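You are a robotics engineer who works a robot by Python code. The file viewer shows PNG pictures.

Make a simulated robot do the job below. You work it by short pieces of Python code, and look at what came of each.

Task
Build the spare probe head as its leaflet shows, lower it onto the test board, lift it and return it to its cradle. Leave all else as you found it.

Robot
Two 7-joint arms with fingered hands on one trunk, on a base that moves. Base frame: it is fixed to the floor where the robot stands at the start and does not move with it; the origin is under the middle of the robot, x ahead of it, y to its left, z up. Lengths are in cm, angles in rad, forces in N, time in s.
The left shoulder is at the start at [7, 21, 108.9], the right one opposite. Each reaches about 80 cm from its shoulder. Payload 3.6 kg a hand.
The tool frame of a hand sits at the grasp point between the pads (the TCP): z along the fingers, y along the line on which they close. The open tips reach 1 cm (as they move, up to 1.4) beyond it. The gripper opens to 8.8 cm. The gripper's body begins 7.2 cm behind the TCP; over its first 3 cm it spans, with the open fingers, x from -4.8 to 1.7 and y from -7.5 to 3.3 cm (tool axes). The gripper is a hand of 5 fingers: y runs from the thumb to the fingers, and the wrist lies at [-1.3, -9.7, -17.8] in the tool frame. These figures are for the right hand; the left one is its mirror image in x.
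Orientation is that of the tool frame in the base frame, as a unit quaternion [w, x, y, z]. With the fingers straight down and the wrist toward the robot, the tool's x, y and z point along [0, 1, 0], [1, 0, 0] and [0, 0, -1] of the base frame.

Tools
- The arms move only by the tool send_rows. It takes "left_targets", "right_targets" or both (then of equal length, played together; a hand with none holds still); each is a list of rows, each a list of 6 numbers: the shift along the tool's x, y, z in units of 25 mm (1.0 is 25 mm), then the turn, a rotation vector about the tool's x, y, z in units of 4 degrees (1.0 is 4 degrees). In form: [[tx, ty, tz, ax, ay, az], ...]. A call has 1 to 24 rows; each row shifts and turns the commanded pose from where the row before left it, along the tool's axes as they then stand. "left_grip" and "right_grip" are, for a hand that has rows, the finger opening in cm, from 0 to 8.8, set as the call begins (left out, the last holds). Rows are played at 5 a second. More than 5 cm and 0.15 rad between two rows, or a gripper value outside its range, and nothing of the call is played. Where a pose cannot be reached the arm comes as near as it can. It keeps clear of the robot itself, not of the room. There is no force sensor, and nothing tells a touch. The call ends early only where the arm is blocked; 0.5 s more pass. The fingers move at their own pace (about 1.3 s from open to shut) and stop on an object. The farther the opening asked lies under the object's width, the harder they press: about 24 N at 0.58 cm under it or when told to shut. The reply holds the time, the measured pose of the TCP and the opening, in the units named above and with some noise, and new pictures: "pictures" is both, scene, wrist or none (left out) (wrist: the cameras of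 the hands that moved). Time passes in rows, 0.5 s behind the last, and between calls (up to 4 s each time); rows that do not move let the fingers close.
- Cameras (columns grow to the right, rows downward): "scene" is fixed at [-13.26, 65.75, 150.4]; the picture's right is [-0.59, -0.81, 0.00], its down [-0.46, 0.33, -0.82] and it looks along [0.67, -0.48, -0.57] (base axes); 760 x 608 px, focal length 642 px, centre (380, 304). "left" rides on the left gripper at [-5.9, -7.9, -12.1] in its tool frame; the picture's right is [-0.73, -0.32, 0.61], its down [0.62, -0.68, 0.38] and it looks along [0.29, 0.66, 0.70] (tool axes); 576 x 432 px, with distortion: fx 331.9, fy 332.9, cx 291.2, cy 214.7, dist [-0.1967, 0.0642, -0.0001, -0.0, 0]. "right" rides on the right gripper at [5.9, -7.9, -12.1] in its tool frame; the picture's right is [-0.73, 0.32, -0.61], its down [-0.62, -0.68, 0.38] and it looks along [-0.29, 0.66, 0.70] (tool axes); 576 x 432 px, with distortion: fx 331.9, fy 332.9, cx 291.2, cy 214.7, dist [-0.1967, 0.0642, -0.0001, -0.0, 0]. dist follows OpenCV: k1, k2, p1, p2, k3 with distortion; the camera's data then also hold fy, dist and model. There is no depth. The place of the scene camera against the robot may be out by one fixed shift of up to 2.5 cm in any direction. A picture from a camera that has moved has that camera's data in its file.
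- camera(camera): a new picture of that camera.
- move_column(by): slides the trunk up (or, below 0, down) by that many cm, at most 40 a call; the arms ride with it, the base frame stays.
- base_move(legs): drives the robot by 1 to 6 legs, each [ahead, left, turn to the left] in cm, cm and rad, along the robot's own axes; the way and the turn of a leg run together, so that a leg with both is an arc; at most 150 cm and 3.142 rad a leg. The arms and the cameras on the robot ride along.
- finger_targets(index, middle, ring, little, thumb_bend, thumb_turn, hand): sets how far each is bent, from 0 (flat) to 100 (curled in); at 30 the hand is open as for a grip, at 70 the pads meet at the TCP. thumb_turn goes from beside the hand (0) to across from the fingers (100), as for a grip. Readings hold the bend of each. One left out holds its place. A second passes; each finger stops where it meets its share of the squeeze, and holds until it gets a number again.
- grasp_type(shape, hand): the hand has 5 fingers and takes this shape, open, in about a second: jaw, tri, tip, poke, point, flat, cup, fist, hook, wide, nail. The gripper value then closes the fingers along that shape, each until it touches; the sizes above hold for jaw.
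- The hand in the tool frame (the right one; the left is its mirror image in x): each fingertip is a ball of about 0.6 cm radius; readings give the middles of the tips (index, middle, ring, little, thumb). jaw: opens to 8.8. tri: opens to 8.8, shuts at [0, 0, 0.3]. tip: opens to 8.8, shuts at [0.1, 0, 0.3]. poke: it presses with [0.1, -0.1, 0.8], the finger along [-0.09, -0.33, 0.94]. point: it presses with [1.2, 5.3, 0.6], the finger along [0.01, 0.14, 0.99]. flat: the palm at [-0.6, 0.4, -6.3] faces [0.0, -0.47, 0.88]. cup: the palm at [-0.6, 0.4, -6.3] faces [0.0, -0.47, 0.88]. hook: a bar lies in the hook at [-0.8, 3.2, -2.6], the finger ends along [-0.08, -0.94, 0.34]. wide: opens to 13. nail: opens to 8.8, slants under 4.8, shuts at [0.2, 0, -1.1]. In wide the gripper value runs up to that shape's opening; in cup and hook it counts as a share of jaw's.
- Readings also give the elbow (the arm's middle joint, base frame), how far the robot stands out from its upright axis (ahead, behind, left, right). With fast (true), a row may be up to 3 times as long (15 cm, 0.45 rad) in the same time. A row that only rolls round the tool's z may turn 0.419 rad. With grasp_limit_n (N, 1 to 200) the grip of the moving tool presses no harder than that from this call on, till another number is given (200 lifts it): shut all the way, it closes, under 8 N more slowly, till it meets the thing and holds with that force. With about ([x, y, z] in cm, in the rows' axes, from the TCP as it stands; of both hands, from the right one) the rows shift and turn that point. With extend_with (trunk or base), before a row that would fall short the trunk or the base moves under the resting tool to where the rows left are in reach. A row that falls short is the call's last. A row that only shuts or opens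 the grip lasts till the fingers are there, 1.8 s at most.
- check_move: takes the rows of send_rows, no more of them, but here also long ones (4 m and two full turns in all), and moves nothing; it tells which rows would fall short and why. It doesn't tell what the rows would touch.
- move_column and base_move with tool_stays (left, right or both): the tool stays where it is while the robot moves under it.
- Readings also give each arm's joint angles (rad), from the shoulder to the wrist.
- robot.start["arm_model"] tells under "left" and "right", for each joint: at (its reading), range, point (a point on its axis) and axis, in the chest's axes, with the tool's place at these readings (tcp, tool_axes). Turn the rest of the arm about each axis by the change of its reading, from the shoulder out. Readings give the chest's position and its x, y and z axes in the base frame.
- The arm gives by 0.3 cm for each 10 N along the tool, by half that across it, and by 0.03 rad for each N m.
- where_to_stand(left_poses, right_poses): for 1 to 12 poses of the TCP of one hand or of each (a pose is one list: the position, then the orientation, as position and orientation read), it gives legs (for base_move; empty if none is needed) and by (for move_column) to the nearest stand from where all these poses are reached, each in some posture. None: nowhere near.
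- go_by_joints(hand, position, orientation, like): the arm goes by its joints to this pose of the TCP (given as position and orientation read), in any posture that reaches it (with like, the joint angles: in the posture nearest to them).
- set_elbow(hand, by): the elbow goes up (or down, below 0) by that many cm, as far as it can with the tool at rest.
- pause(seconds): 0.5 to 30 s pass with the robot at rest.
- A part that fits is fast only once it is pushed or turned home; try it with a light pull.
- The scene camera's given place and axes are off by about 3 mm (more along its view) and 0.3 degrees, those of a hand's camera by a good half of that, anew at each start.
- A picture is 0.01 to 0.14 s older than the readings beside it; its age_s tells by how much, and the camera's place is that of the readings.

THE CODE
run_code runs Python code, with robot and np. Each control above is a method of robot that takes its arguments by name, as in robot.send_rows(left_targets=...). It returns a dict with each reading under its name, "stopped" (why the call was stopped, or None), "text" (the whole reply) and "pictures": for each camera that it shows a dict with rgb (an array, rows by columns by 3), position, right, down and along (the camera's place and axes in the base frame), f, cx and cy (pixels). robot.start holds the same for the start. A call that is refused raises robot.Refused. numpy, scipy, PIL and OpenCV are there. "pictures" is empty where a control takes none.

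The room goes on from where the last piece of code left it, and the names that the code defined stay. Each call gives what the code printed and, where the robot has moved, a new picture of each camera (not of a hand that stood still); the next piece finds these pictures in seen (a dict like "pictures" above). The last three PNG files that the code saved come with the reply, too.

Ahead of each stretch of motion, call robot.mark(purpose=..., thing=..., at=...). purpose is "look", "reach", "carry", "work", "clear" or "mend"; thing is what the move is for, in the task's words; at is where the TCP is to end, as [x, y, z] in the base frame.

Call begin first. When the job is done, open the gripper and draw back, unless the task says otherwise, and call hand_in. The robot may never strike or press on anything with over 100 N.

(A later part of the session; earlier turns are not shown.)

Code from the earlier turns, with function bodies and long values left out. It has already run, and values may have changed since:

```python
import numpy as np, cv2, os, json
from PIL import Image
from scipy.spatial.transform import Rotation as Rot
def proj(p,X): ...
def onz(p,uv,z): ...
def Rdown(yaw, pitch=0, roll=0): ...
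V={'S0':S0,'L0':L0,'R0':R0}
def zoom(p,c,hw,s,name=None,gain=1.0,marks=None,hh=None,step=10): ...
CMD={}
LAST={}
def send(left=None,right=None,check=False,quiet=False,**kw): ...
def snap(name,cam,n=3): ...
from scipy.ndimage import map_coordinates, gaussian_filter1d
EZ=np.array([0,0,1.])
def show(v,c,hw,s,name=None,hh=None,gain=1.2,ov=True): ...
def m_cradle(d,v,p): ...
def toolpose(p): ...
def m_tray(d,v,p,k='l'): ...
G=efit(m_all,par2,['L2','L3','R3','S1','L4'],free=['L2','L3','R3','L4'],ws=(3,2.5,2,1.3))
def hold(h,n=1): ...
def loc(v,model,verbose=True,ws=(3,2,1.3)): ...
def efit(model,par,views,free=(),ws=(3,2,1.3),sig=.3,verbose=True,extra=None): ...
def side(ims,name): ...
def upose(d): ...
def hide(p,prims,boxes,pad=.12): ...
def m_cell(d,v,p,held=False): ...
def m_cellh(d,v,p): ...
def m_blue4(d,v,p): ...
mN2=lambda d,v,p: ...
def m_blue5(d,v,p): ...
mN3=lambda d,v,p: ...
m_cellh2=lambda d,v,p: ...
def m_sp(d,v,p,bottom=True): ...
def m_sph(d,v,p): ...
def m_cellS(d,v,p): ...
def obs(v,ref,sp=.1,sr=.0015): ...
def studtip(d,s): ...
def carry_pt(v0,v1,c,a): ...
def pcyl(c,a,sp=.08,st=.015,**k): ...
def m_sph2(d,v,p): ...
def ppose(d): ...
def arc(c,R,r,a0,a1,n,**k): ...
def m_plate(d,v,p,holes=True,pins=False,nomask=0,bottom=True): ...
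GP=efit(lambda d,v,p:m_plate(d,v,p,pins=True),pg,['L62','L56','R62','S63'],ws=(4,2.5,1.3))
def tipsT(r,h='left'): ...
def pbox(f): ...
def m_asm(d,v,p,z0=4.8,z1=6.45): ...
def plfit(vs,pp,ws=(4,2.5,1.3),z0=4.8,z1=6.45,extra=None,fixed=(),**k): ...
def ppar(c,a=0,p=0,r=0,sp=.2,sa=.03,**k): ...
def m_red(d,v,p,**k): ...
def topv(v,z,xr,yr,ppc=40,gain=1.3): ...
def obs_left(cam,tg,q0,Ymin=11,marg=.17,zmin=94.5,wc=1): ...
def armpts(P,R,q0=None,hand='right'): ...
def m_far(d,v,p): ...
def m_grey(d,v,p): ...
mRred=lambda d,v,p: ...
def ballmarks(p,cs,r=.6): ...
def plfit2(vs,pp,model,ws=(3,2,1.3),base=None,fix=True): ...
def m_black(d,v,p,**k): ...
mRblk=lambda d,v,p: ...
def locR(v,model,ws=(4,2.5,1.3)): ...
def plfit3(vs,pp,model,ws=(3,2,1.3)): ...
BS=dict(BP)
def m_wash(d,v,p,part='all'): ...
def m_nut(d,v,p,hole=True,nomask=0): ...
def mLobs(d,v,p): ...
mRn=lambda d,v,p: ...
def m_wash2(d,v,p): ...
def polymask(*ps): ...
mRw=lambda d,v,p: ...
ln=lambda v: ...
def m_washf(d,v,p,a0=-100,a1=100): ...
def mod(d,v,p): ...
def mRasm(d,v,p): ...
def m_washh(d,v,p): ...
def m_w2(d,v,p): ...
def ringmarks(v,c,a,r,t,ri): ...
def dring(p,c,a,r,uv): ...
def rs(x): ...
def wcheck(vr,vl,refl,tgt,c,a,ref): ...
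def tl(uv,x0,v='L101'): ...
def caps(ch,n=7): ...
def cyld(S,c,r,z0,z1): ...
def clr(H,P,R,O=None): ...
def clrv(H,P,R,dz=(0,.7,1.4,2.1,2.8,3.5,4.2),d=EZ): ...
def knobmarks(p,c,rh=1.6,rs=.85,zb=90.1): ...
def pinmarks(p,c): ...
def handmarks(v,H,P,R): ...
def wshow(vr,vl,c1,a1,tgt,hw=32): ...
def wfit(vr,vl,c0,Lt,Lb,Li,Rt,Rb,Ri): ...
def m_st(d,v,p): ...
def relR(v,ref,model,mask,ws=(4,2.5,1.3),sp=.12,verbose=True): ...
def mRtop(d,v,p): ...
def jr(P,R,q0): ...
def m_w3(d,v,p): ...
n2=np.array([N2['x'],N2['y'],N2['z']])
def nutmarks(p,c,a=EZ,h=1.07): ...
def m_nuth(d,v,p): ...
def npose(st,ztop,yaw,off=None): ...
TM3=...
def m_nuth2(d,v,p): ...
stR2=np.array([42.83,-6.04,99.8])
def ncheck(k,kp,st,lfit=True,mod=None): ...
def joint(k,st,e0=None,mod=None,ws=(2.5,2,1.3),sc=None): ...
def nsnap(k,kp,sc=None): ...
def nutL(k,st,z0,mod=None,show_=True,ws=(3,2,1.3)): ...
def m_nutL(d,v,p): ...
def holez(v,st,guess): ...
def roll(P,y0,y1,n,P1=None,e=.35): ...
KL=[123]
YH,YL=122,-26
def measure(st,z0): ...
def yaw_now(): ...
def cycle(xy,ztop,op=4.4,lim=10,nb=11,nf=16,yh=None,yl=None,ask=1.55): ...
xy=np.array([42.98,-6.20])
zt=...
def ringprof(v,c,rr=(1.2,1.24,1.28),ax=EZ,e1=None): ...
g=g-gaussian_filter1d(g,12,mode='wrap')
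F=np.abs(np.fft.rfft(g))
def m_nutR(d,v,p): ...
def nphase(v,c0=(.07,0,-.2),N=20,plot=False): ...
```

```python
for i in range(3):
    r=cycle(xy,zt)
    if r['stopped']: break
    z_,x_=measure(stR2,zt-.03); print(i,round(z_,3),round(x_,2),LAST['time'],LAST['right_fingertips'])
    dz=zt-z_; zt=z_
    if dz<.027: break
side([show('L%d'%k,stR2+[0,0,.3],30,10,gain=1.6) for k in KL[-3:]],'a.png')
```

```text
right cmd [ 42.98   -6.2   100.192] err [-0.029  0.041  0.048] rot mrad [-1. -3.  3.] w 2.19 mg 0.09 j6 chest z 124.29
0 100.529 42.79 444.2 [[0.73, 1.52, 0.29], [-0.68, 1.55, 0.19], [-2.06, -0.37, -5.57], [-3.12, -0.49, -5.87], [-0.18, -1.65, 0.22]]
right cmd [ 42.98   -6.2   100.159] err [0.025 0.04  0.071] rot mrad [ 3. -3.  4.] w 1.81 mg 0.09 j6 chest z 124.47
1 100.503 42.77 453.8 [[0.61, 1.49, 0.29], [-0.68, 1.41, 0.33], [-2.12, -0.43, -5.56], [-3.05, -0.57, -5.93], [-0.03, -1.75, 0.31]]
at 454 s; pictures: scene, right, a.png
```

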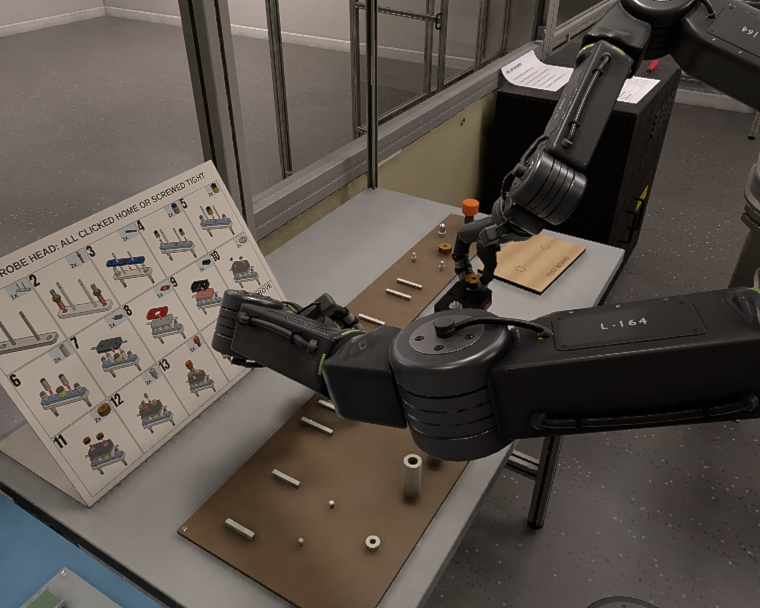

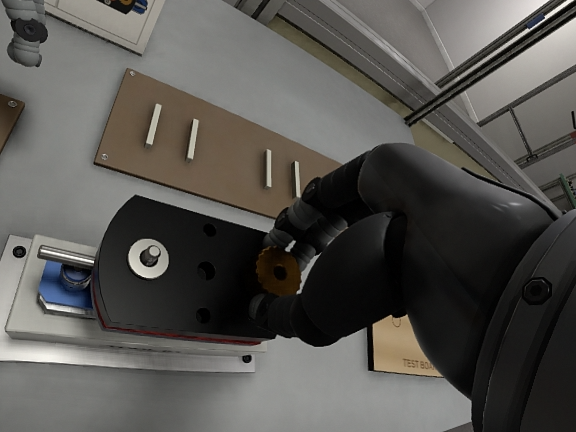

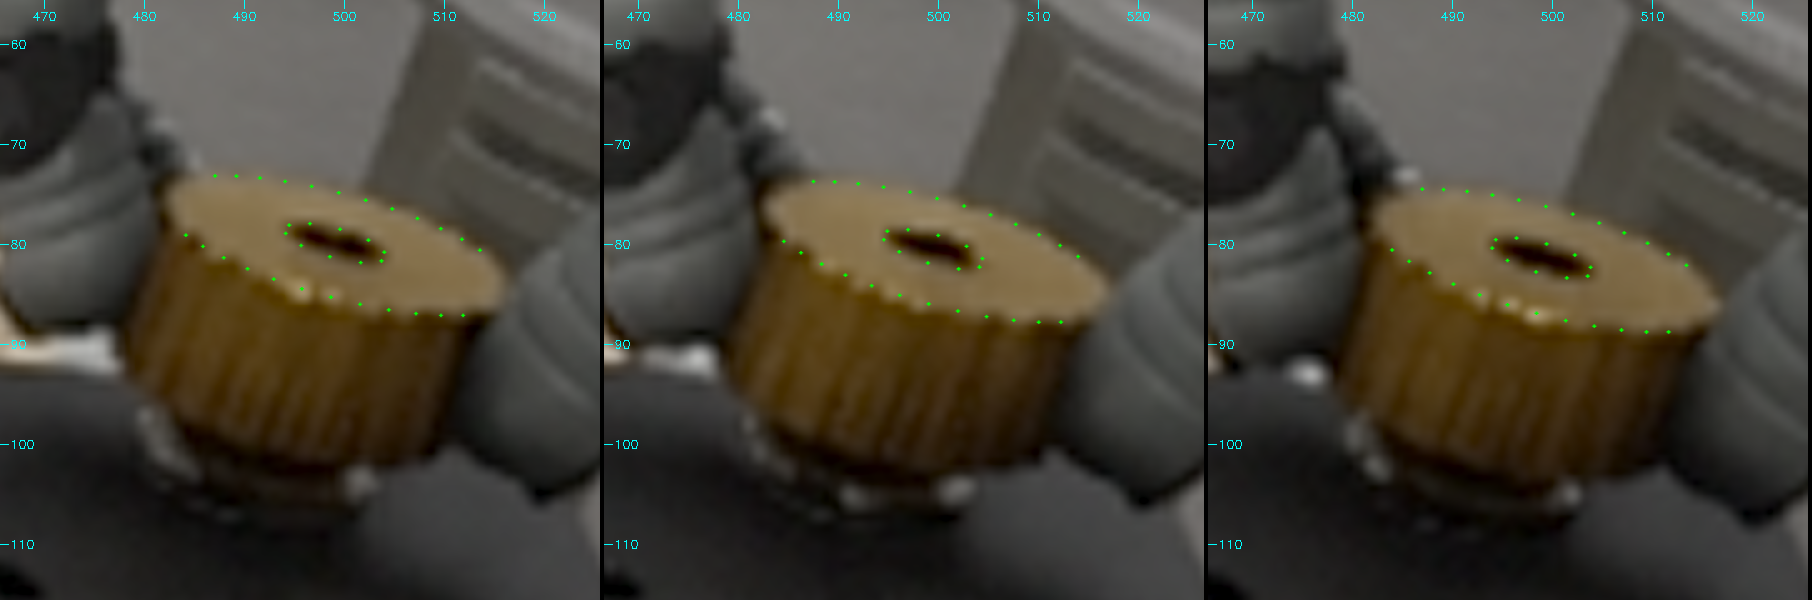

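```python
print(KL[-3:]); print(BS)
snap('R133','right')
mfix=lambda d,v,p:hide(p,m_cradle(d,v,p)+m_tray(d,v,p)+m_far(d,v,p),[pbox(BS),pbox(GP)])
for v in ['R131','R133']:
    V[v]['mask']=TM3; efit(mfix,{k:(x,0) for k,x in G.items()},[v],free=[v],ws=(6,4,2.5,1.3)); P,R=toolpose(V[v]); print(P-V[v]['cmd'][0],(Rot.from_matrix(R@V[v]['cmd'][1].T).as_rotvec()*1000).round(1))
side([zoom(V[v],(170,290),170,2.8,gain=1.5,hh=110,step=20) for v in ['R131','R133']],'a.png')
side([zoom(V['L%d'%k],(480,190),90,5,gain=1.5,hh=130,step=20) for k in (KL[-3],KL[-1])],'b.png')
```

```text
[130, 131, 132]
{'x': 42.85, 'y': -3.14, 'z': 98.72, 'a': 0.01, 'p': 0, 'r': 0, 'w': np.float64(2.7847794256340066), 'R': np.float64(4.680055565483456), 'e': 0, 't': np.float64(1.2530690012456431), 'rh': np.float64(0.3515487144388783), 'rc': np.float64(0.41733924515101334), 'pd': np.float64(2.0444505763728995), 'rq': np.float64(0.32132271958739134)}
R131 n58 med0.17
   R131 dpose [-0.048 -0.161 -0.01 ] [0.9 0.4 6. ]
[-0.144 -0.007  0.062] [ 5.4 -1.2  7.8]
R133 n57 med0.17
   R133 dpose [-0.129 -0.161  0.024] [ 1.9 -0.3  3.1]
[-0.136 -0.089  0.012] [ 4.8 -1.8  6.7]
at 454 s; pictures: a.png, b.png
```

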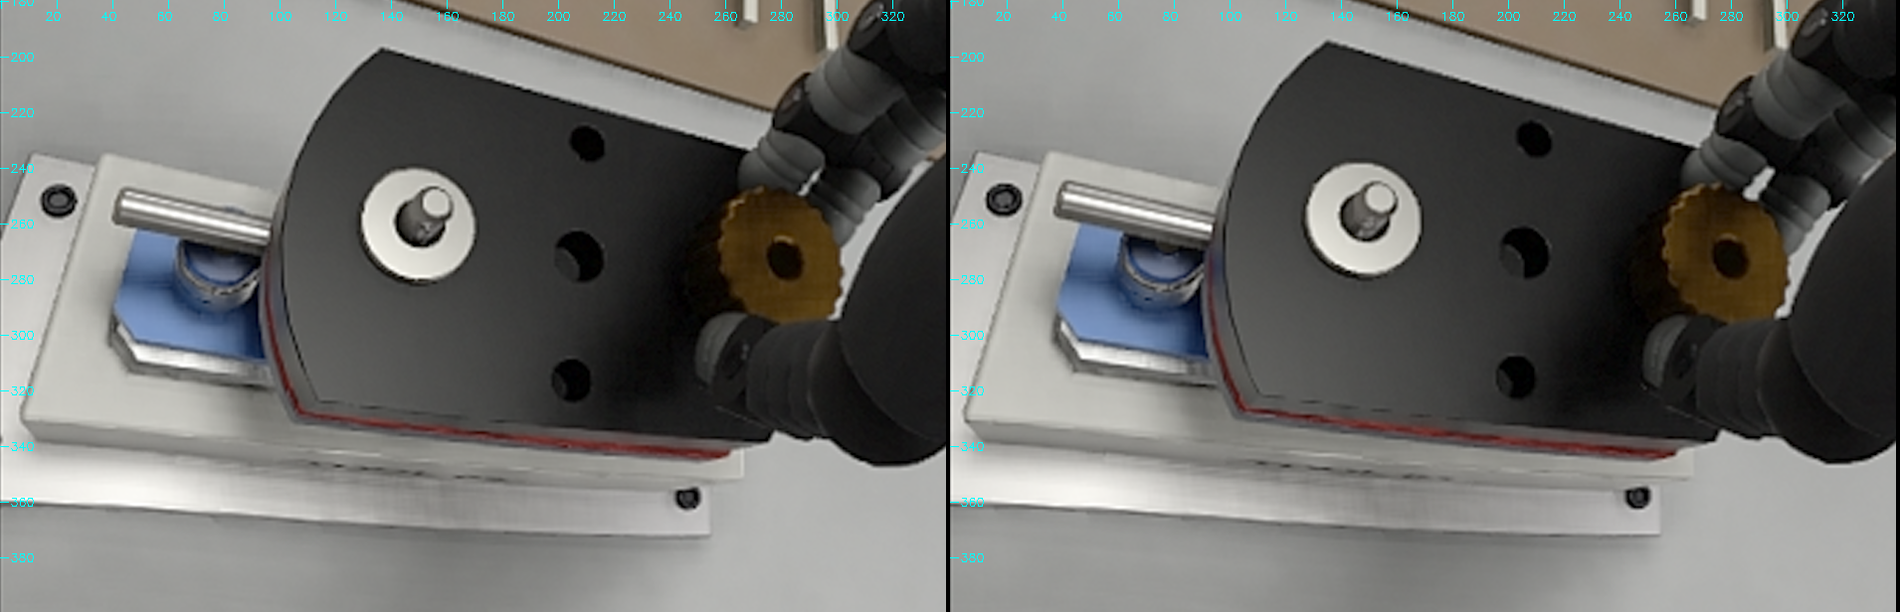

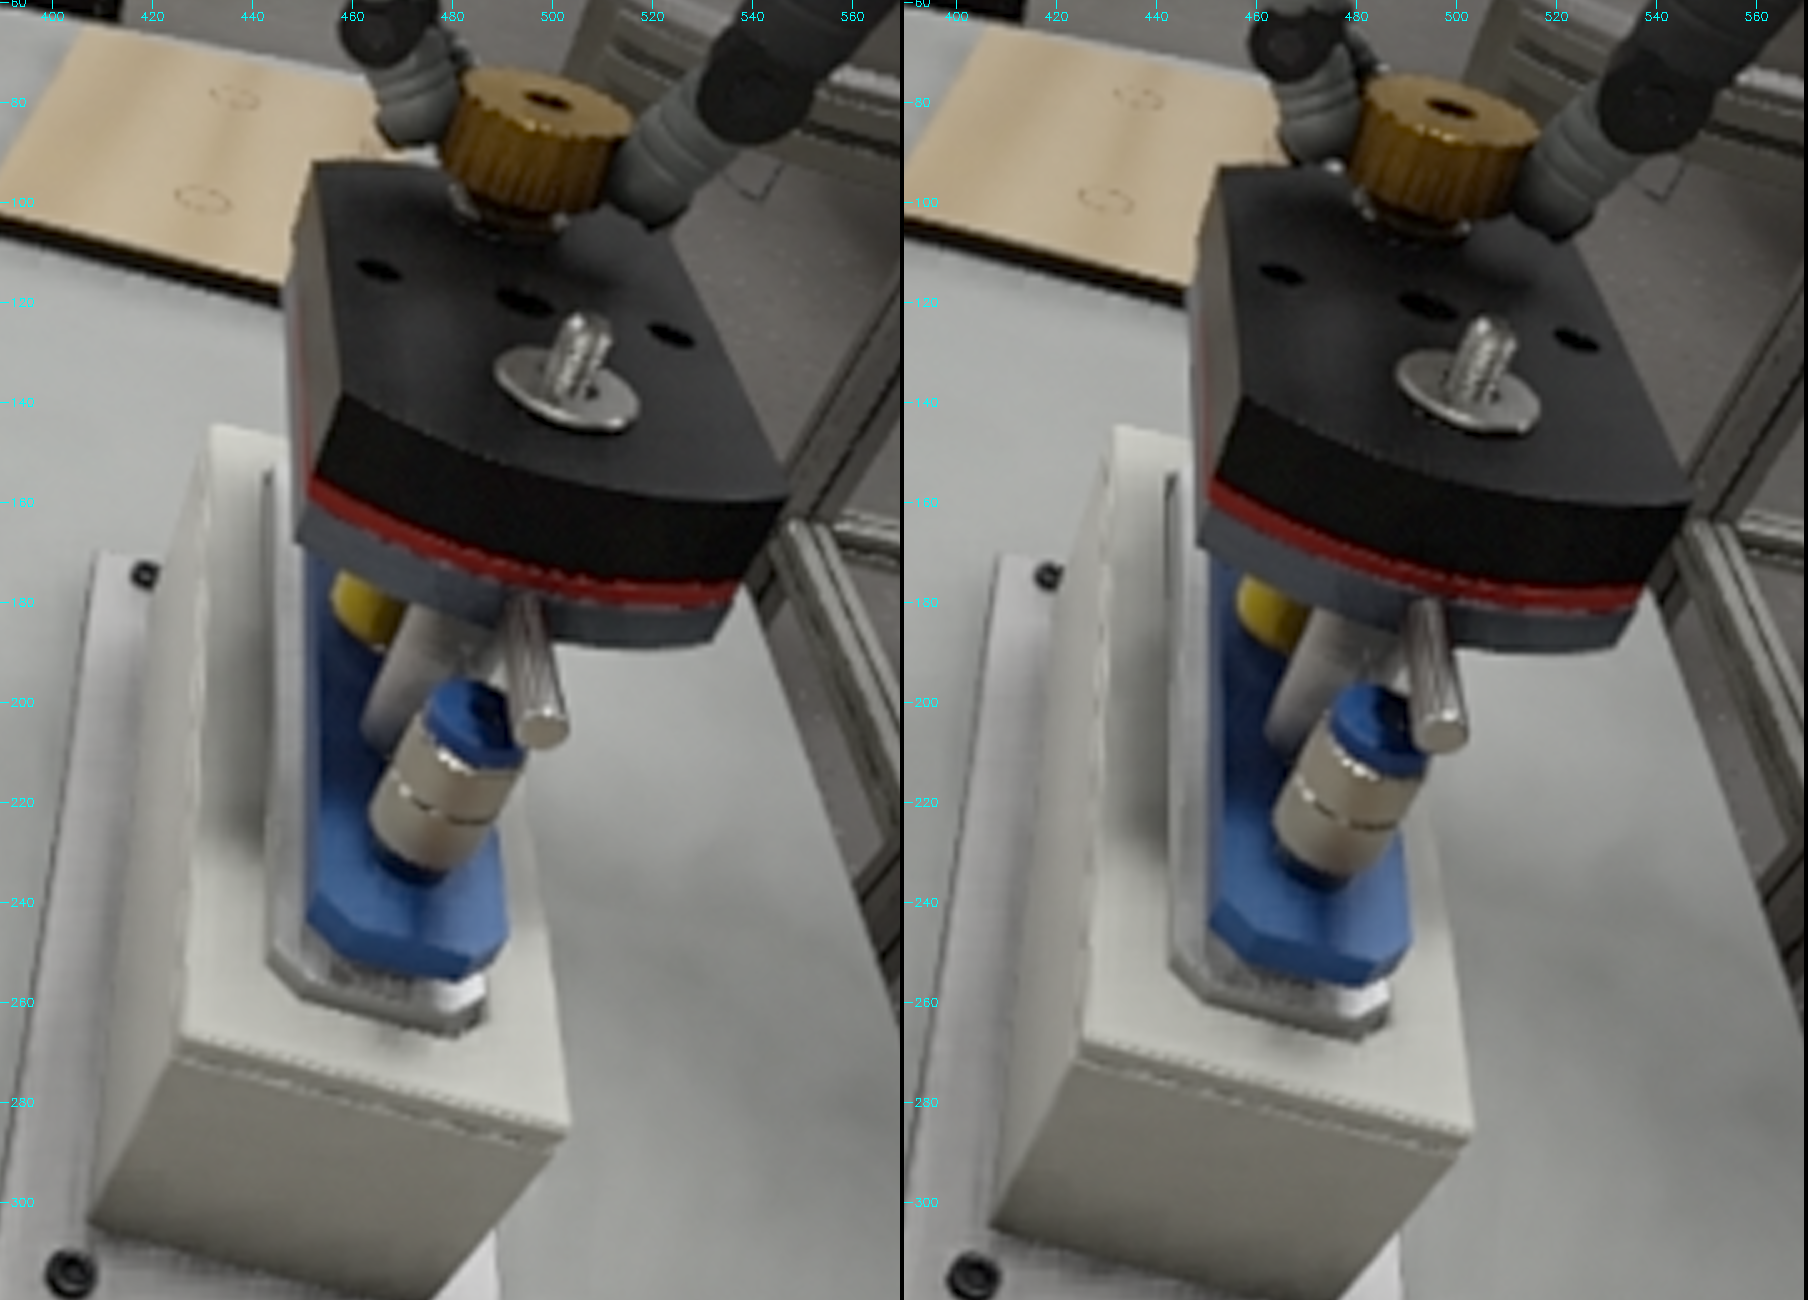

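```python
def lsnap():
    k=KL[-1]+1; snap('L%d'%k,'left',5); obs('L%d'%k,'L%d'%KL[-1]); loc('L%d'%k,mfixL,verbose=False); KL.append(k); return 'L%d'%k
mfixL=lambda d,v,p:hide(p,m_cradle(d,v,p)+m_far(d,v,p),[pbox(BS),pbox(GP)])+[q for q in mLobs(d,v,p)]
def knurl(v,st,z):
    p=V[v]; Nf=efit(m_nutL,dict(x=(st[0],.08),y=(st[1],.0),z=(z,.1),tx=(0,.01),ty=(0,.01),r=(1.268,0),h=(1.12,0),ri=(.36,0)),[v],ws=(2,1.3),verbose=False)
    c=np.array([Nf['x'],Nf['y'],Nf['z']]); d=p['position']-c; a0=np.arctan2(d[1],d[0]); a=a0+np.radians(np.arange(-50,50.1,.5))
    zz=np.linspace(.25,-1.15,57); X=c+np.stack([1.26*np.cos(a)[None]+0*zz[:,None],1.26*np.sin(a)[None]+0*zz[:,None],zz[:,None]+0*a[None]],-1)
    uv=proj(p,X.reshape(-1,3)).reshape(len(zz),len(a),2).astype(np.float32); im=cv2.remap(p['rgbf'].astype(np.float32),uv[...,0],uv[...,1],cv2.INTER_CUBIC)
    g=im[18:48].mean((0,2)); g=g-gaussian_filter1d(g,16); zc=(g*np.hanning(len(g))*np.exp(-20j*a)).sum()
    print(v,'z %.3f x %.3f phase %.1f amp %.0f'%(c[2],c[0],-np.degrees(np.angle(zc))/20,abs(zc)))
    return cv2.resize(np.clip(im*2.2,0,255).astype(np.uint8),None,fx=4,fy=4,interpolation=cv2.INTER_CUBIC)
ims=[knurl('L%d'%KL[-1],stR2,zt)]
Pc=np.r_[xy,zt-.33]
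send(right=hold('right',1)+[(Pc,Rdown(-26))]+roll(Pc,-26,18,4),right_grip=3.8,quiet=True)
send(right=hold('right',2),right_grip=1.3,grasp_limit_n=18)
ims.append(knurl(lsnap(),stR2,zt))
send(right=roll(Pc,18,-7,4)); print(LAST['right_fingertips'])
ims.append(knurl(lsnap(),stR2,zt))
Image.fromarray(np.vstack(ims)).save('a.png')
side([show('L%d'%k,stR2+[0,0,.3],40,8,gain=1.6,ov=False) for k in KL[-3:]],'b.png')
```

```text
L132 z 100.503 x 42.774 phase 5.4 amp 63
right cmd [ 42.98   -6.2   100.173] err [-0.033  0.108  0.047] rot mrad [-0. -3.  4.] w 2.09 mg 0.35 j3 chest z 124.44
L133 z 100.501 x 42.821 phase -2.3 amp 61
right cmd [ 42.98   -6.2   100.173] err [-0.064  0.164  0.047] rot mrad [2. 1. 4.] w 1.81 mg 0.20 j6 chest z 124.32
[[0.81, 1.39, 0.3], [-0.8, 1.45, 0.18], [-2.1, -0.36, -5.48], [-3.1, -0.49, -5.93], [-0.43, -1.52, 0.18]]
L134 z 100.502 x 42.770 phase 1.2 amp 45
at 460 s; pictures: scene, right, a.png, b.png
```

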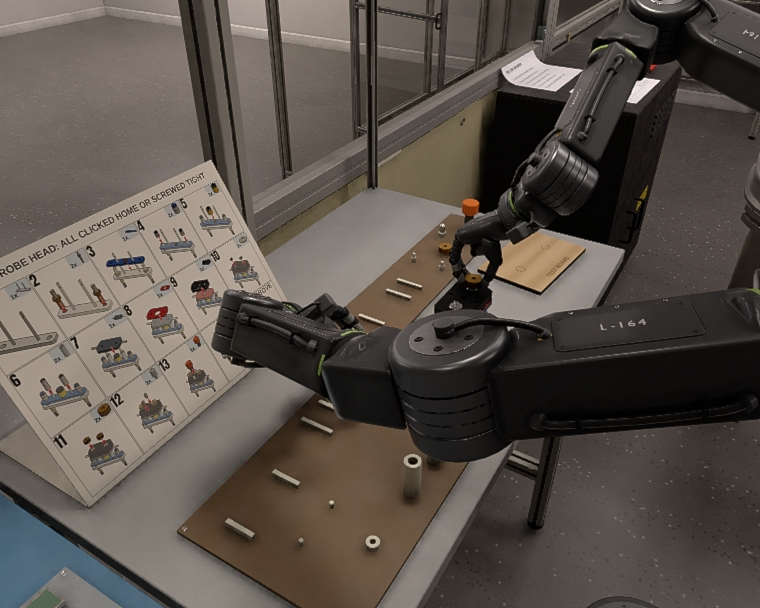

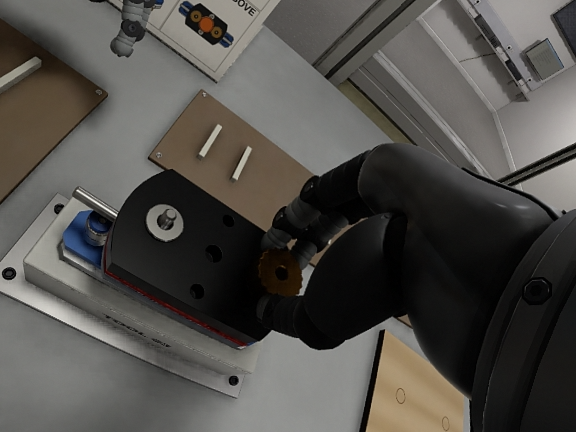

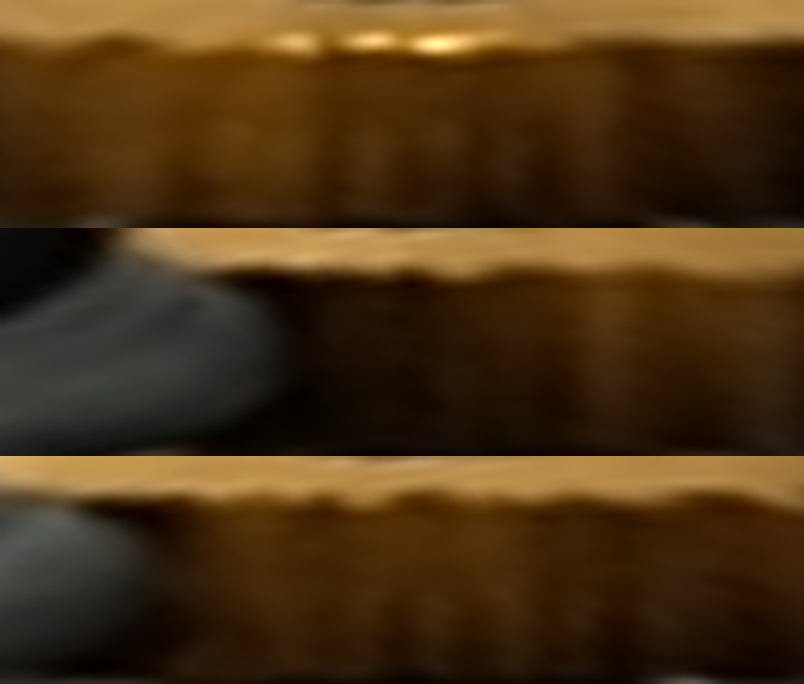

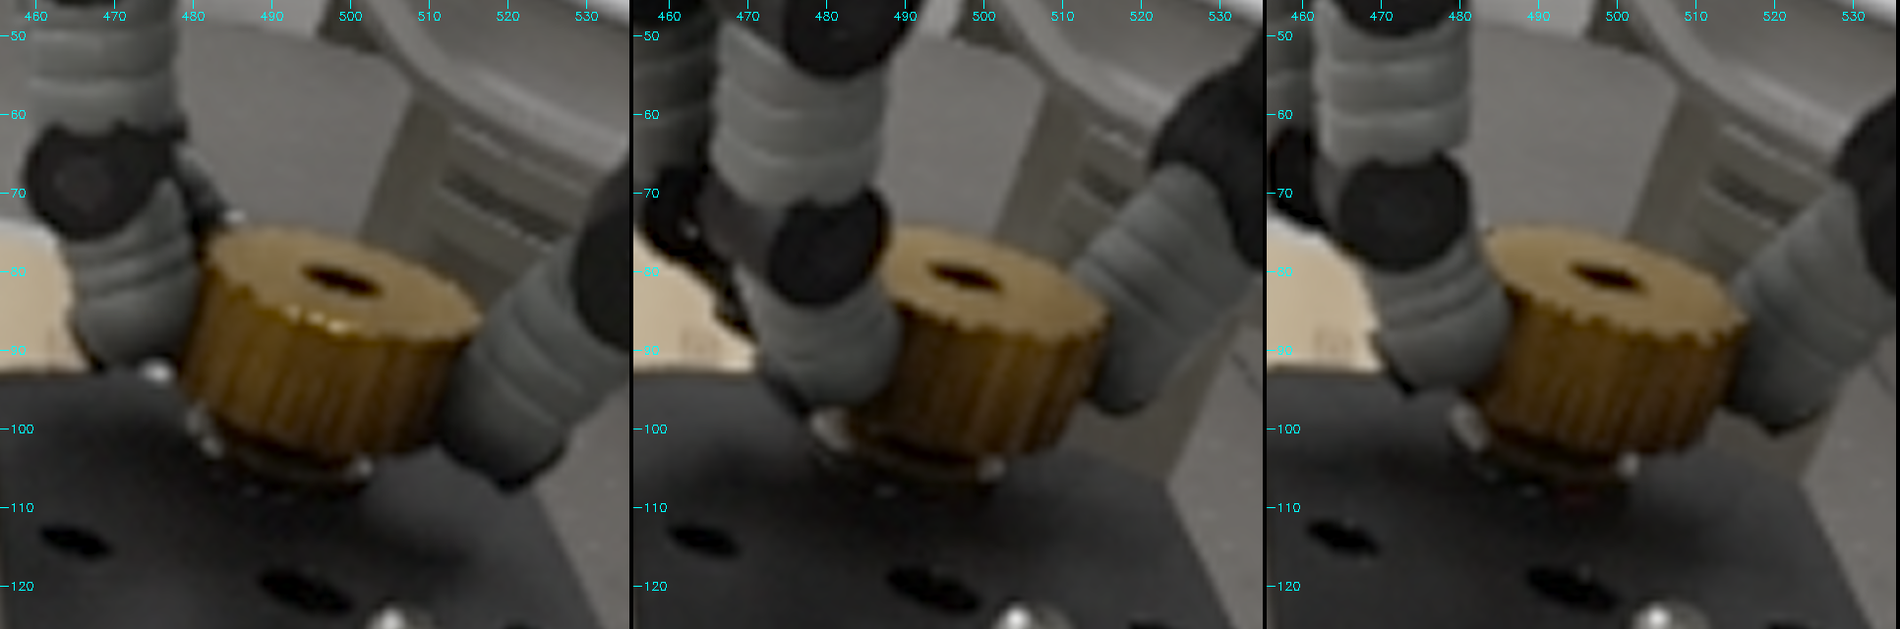

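```python
snap('R134','right')
send(right=roll(Pc,-7,-19,2)); print(LAST['right_fingertips'])
ims=[knurl('L133',stR2,zt),knurl('L134',stR2,zt),knurl(lsnap(),stR2,zt)]; snap('R135','right')
Image.fromarray(np.vstack(ims)).save('a.png')
side([show(v,(278,272),36,12,gain=2,ov=False) for v in ['R134','R135']],'b.png')
side([show(v,stR2+[0,0,.3],24,18,gain=1.8,ov=False) for v in ['L134','L135']],'c.png')
```

```text
right cmd [ 42.98   -6.2   100.173] err [-0.113  0.152  0.037] rot mrad [0. 0. 6.] w 1.89 mg 0.15 j6 chest z 124.28
[[0.65, 1.55, 0.34], [-0.8, 1.45, 0.18], [-2.23, -0.35, -5.53], [-3.1, -0.49, -5.93], [-0.15, -1.49, 0.24]]
L133 z 100.501 x 42.821 phase -2.3 amp 61
L134 z 100.502 x 42.770 phase 1.2 amp 45
L135 z 100.497 x 42.750 phase -2.0 amp 61
at 461 s; pictures: scene, right, a.png, b.png, c.png
```

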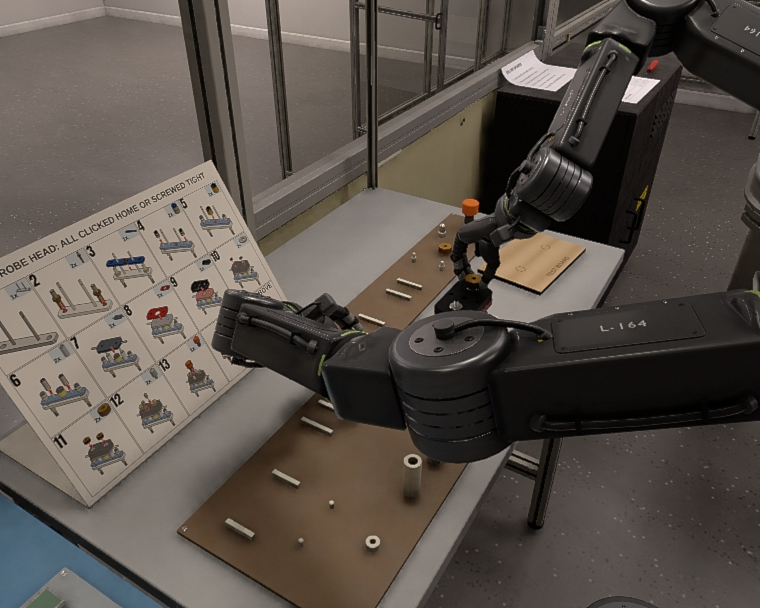

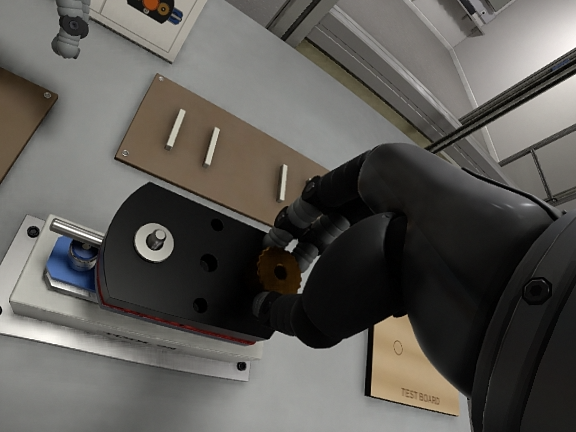

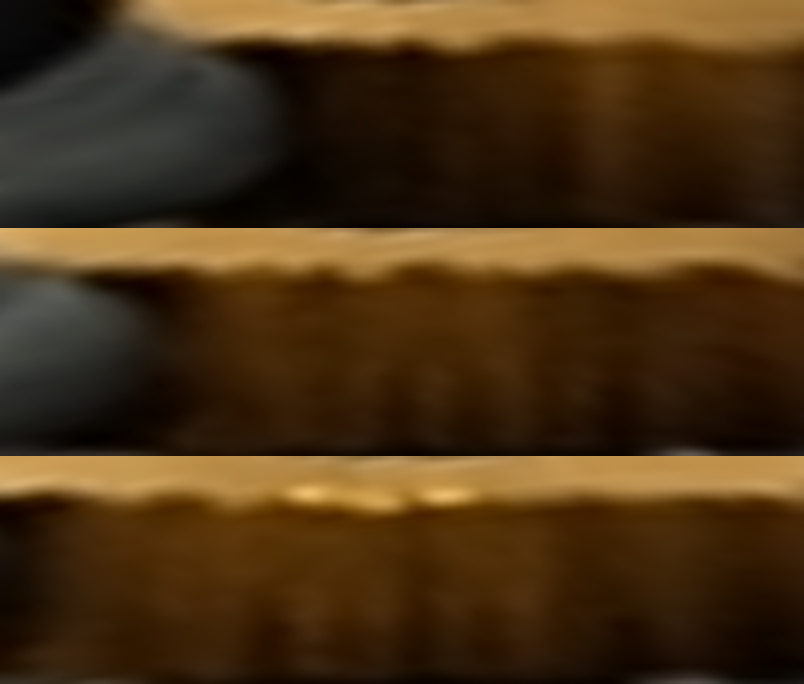

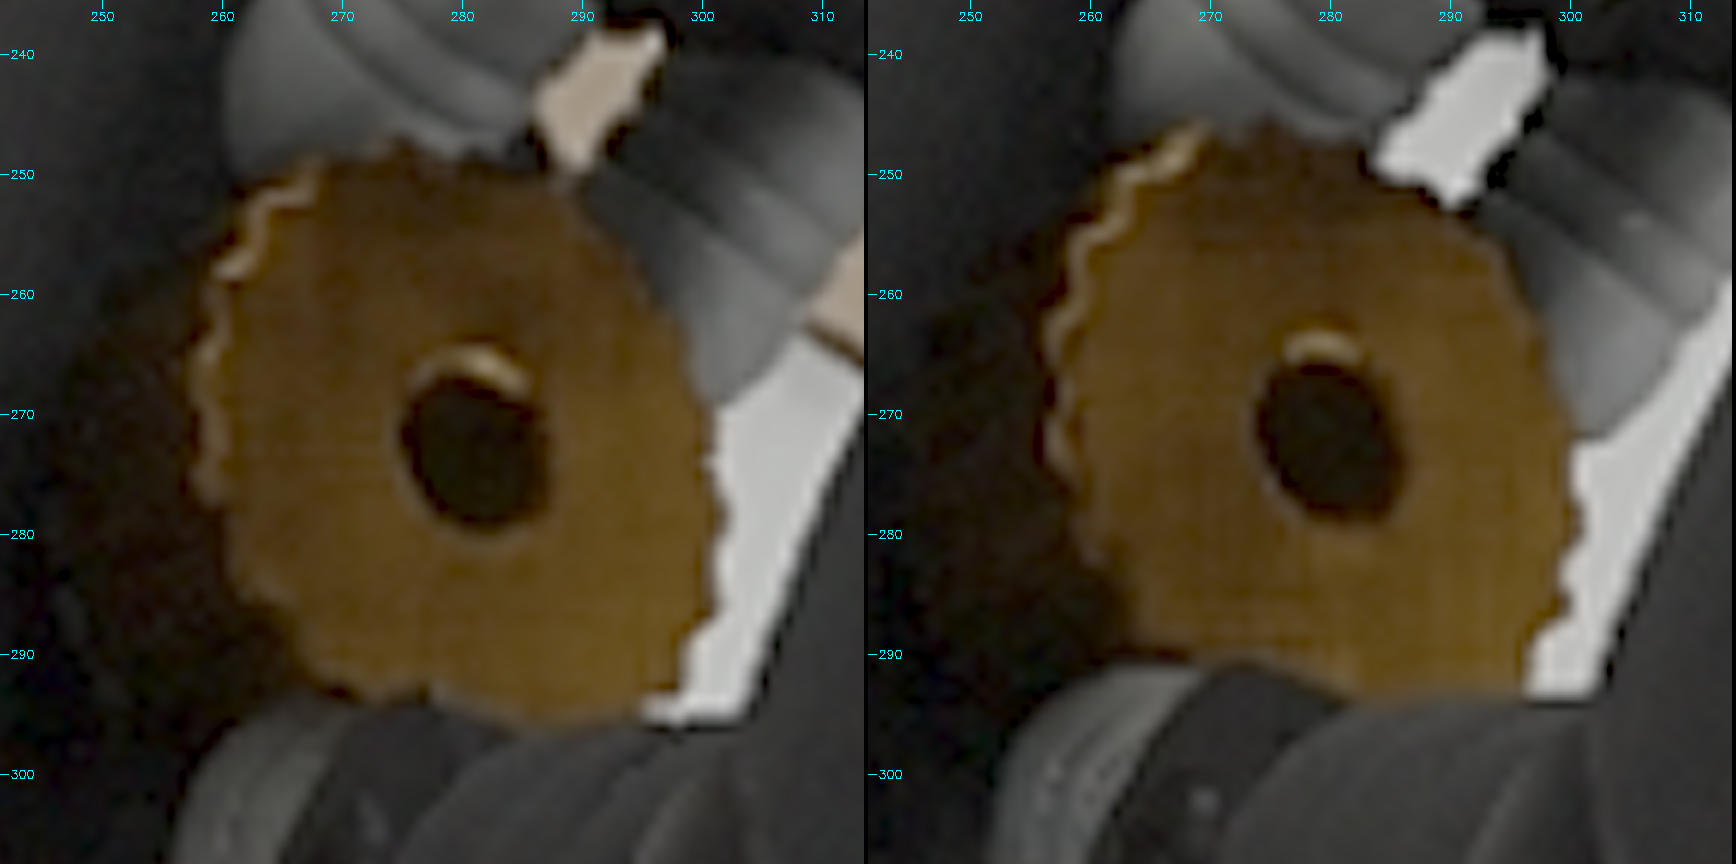

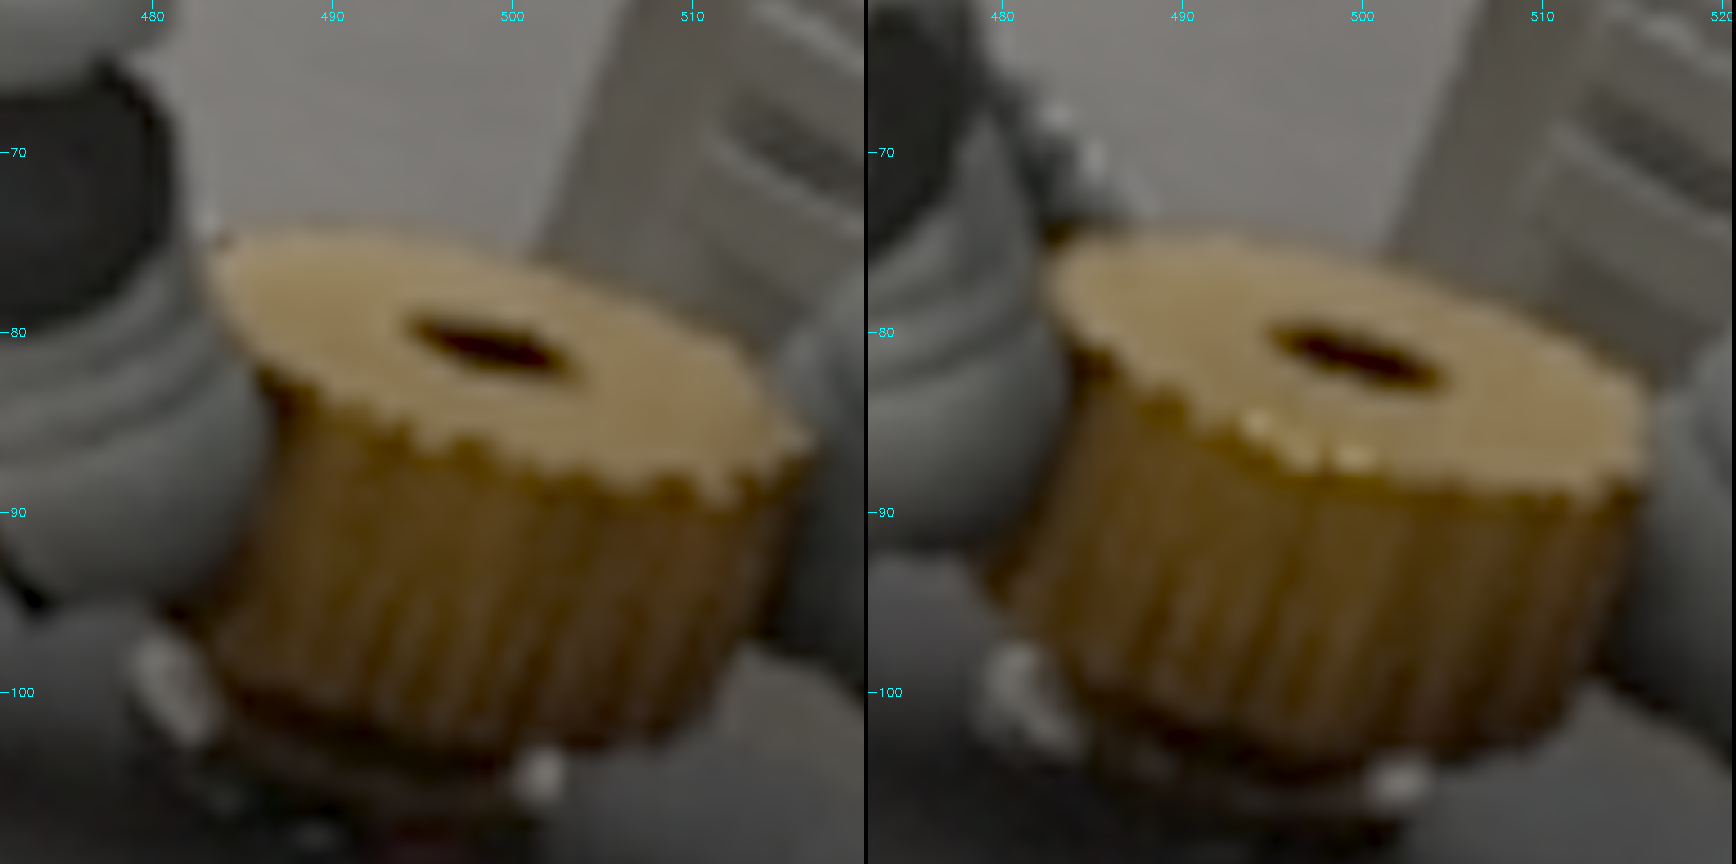

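```python
def teeth(v,plot=True):
    p=V[v]; P,R=toolpose(p); c=P+R@np.array([.05,0,-.3])
    g=p['rgbf'][260:286,268:294].astype(float); y=g[...,0]-g[...,2]; w=np.clip(np.median(y)*.6-y,0,None); yy,xx=np.mgrid[260:286,268:294]; w*=np.hypot(xx-281,yy-272)<10
    uv=((xx*w).sum()/w.sum(),(yy*w).sum()/w.sum()); c=onz(p,[uv],c[2])[0]
    yw=np.degrees(np.arctan2(V[v]['cmd'][1][1,1],V[v]['cmd'][1][0,1]))
    a=np.radians(np.arange(0,360,.5)); rr=np.linspace(1.0,1.5,51); ex=R[:,0]*[1,1,0]; ex/=np.linalg.norm(ex); ey=np.cross(EZ,ex)
    X=c+rr[:,None,None]*(np.cos(a)[None,:,None]*ex+np.sin(a)[None,:,None]*ey); U=proj(p,X.reshape(-1,3)).reshape(51,-1,2).astype(np.float32)
    im=cv2.remap(p['rgbf'].astype(np.float32),U[...,0],U[...,1],cv2.INTER_CUBIC)
    im=np.roll(im,int(round(yw*2))+200,1)
    return cv2.resize(np.clip(255*(np.clip(im,0,255)/110)**.7,0,255).astype(np.uint8),None,fx=2.5,fy=3,interpolation=cv2.INTER_CUBIC)
o=np.vstack([teeth(v) for v in ['R131','R133','R134','R135']])
for x_ in range(0,o.shape[1],90): o[:,x_]=(0,255,255)
Image.fromarray(o).save('a.png')
```

```text
at 461 s; pictures: a.png
```

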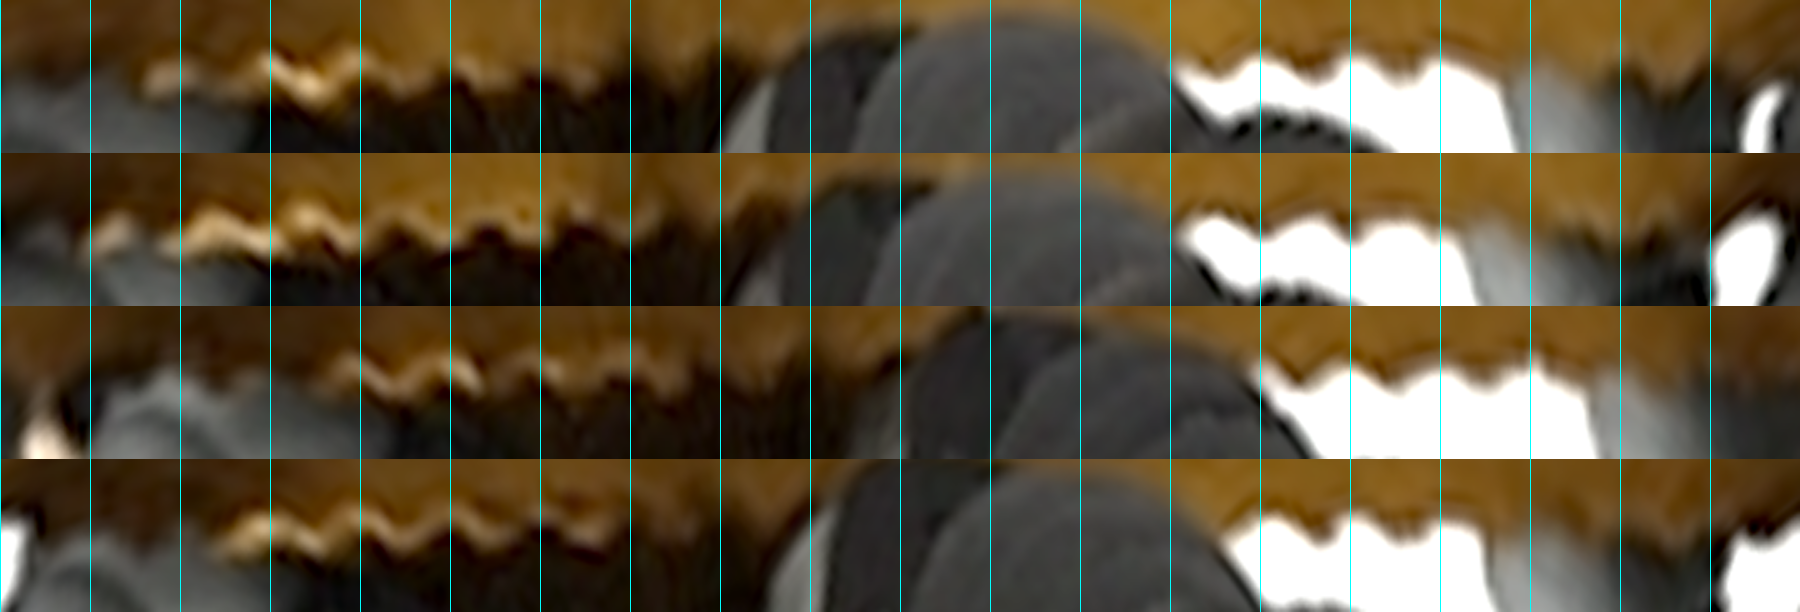

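```python
send(right=roll(Pc,-19,-25,1)); print(LAST['right_fingertips'])
snap('R136','right',5)
def strips(vs):
    o=np.vstack([teeth(v) for v in vs])
    for x_ in range(0,o.shape[1],90): o[:,x_]=(0,255,255)
    Image.fromarray(o).save('a.png')
strips(['R133','R134','R135','R136'])
```

```text
right cmd [ 42.98   -6.2   100.173] err [-0.168  0.175  0.057] rot mrad [0. 0. 8.] w 1.89 mg 0.15 j6 chest z 124.51
[[0.65, 1.55, 0.34], [-0.8, 1.45, 0.18], [-2.23, -0.35, -5.53], [-3.1, -0.49, -5.93], [-0.09, -1.6, 0.18]]
at 462 s; pictures: scene, right, a.png
```

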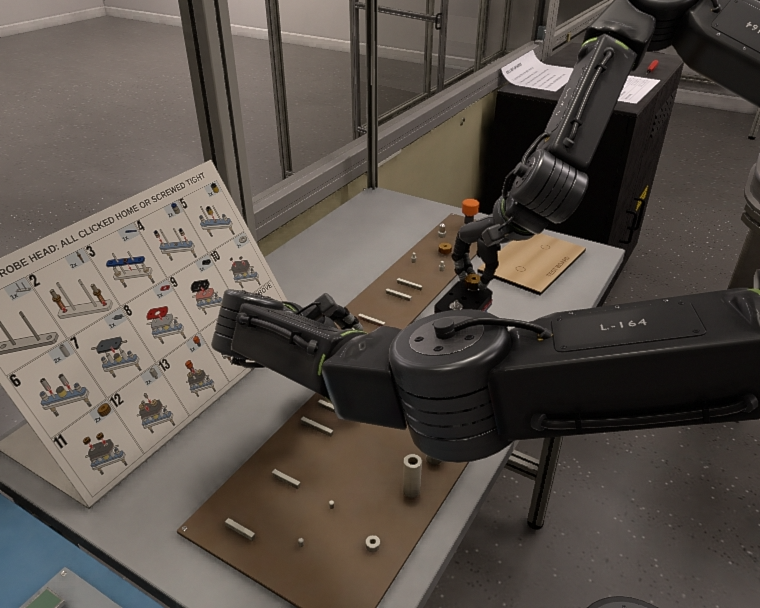

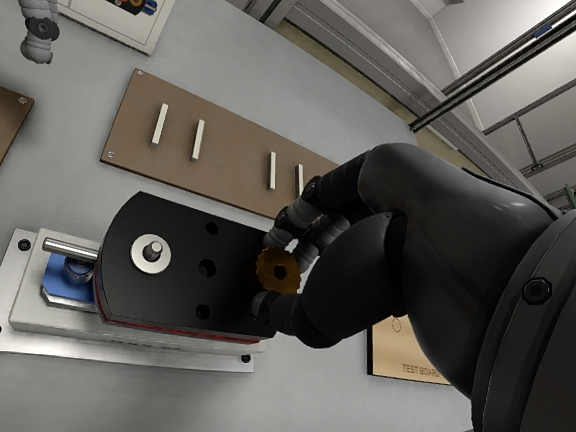

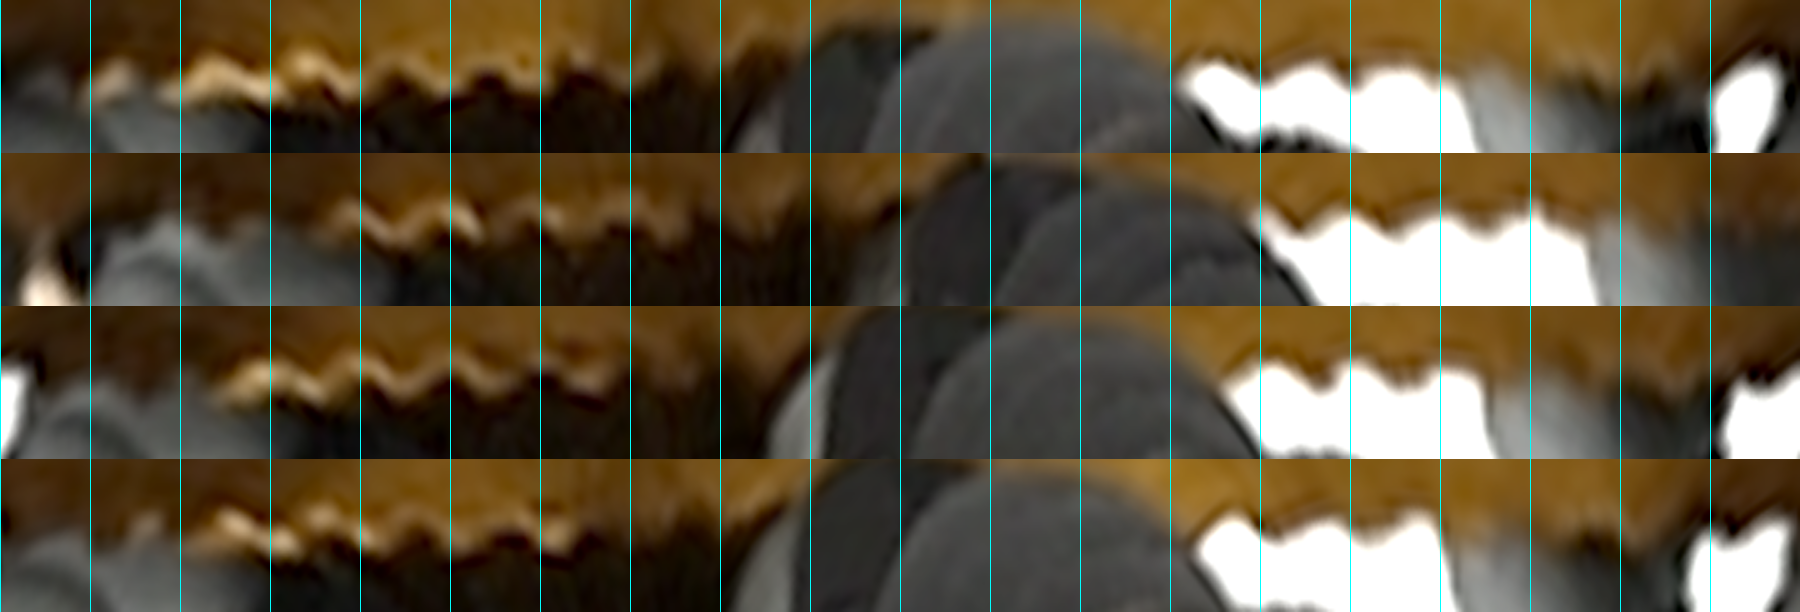

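```python
RK=[136]
def rsnap():
    RK.append(RK[-1]+1); v='Rq%d'%RK[-1]; snap(v,'right',5); return v
Pc=np.r_[xy,100.2]; Pd=Pc-[0,0,.12]
send(right=hold('right',1)+[(Pc,Rdown(-25))]+roll(Pc,-25,70,8),right_grip=4.0,quiet=True)
send(right=hold('right',2)+[(Pd,Rdown(70))],right_grip=1.3,grasp_limit_n=18); v0=rsnap()
send(right=roll(Pd,70,25,6)); print(LAST['right_fingertips']); v1=rsnap()
send(right=roll(Pd,25,19,1)); print(LAST['right_fingertips']); v2=rsnap()
knurl(lsnap(),stR2,100.49)
strips(['R136',v0,v1,v2])
side([zoom(V['L%d'%KL[-1]],(480,190),90,4,gain=1.5,hh=130,step=20)],'b.png')
```

```text
right cmd [ 42.98  -6.2  100.08] err [-0.087  0.239  0.1  ] rot mrad [4. 0. 3.] w 2.03 mg 0.49 j3 chest z 124.44
right cmd [ 42.98  -6.2  100.08] err [-0.121  0.209  0.12 ] rot mrad [1. 1. 4.] w 1.93 mg 0.45 j4 chest z 124.64
[[0.86, 1.43, 0.3], [-0.71, 1.6, 0.24], [-2.09, -0.37, -5.46], [-3.08, -0.46, -5.88], [-0.12, -1.64, 0.24]]
right cmd [ 42.98  -6.2  100.08] err [-0.176  0.103  0.11 ] rot mrad [ 2.  4. 11.] w 1.93 mg 0.40 j6 chest z 124.65
[[0.86, 1.43, 0.3], [-0.7, 1.57, 0.14], [-2.09, -0.37, -5.46], [-3.08, -0.46, -5.88], [-0.12, -1.64, 0.24]]
L136 z 100.505 x 42.812 phase -7.4 amp 105
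at 470 s; pictures: scene, right, a.png, b.png
```

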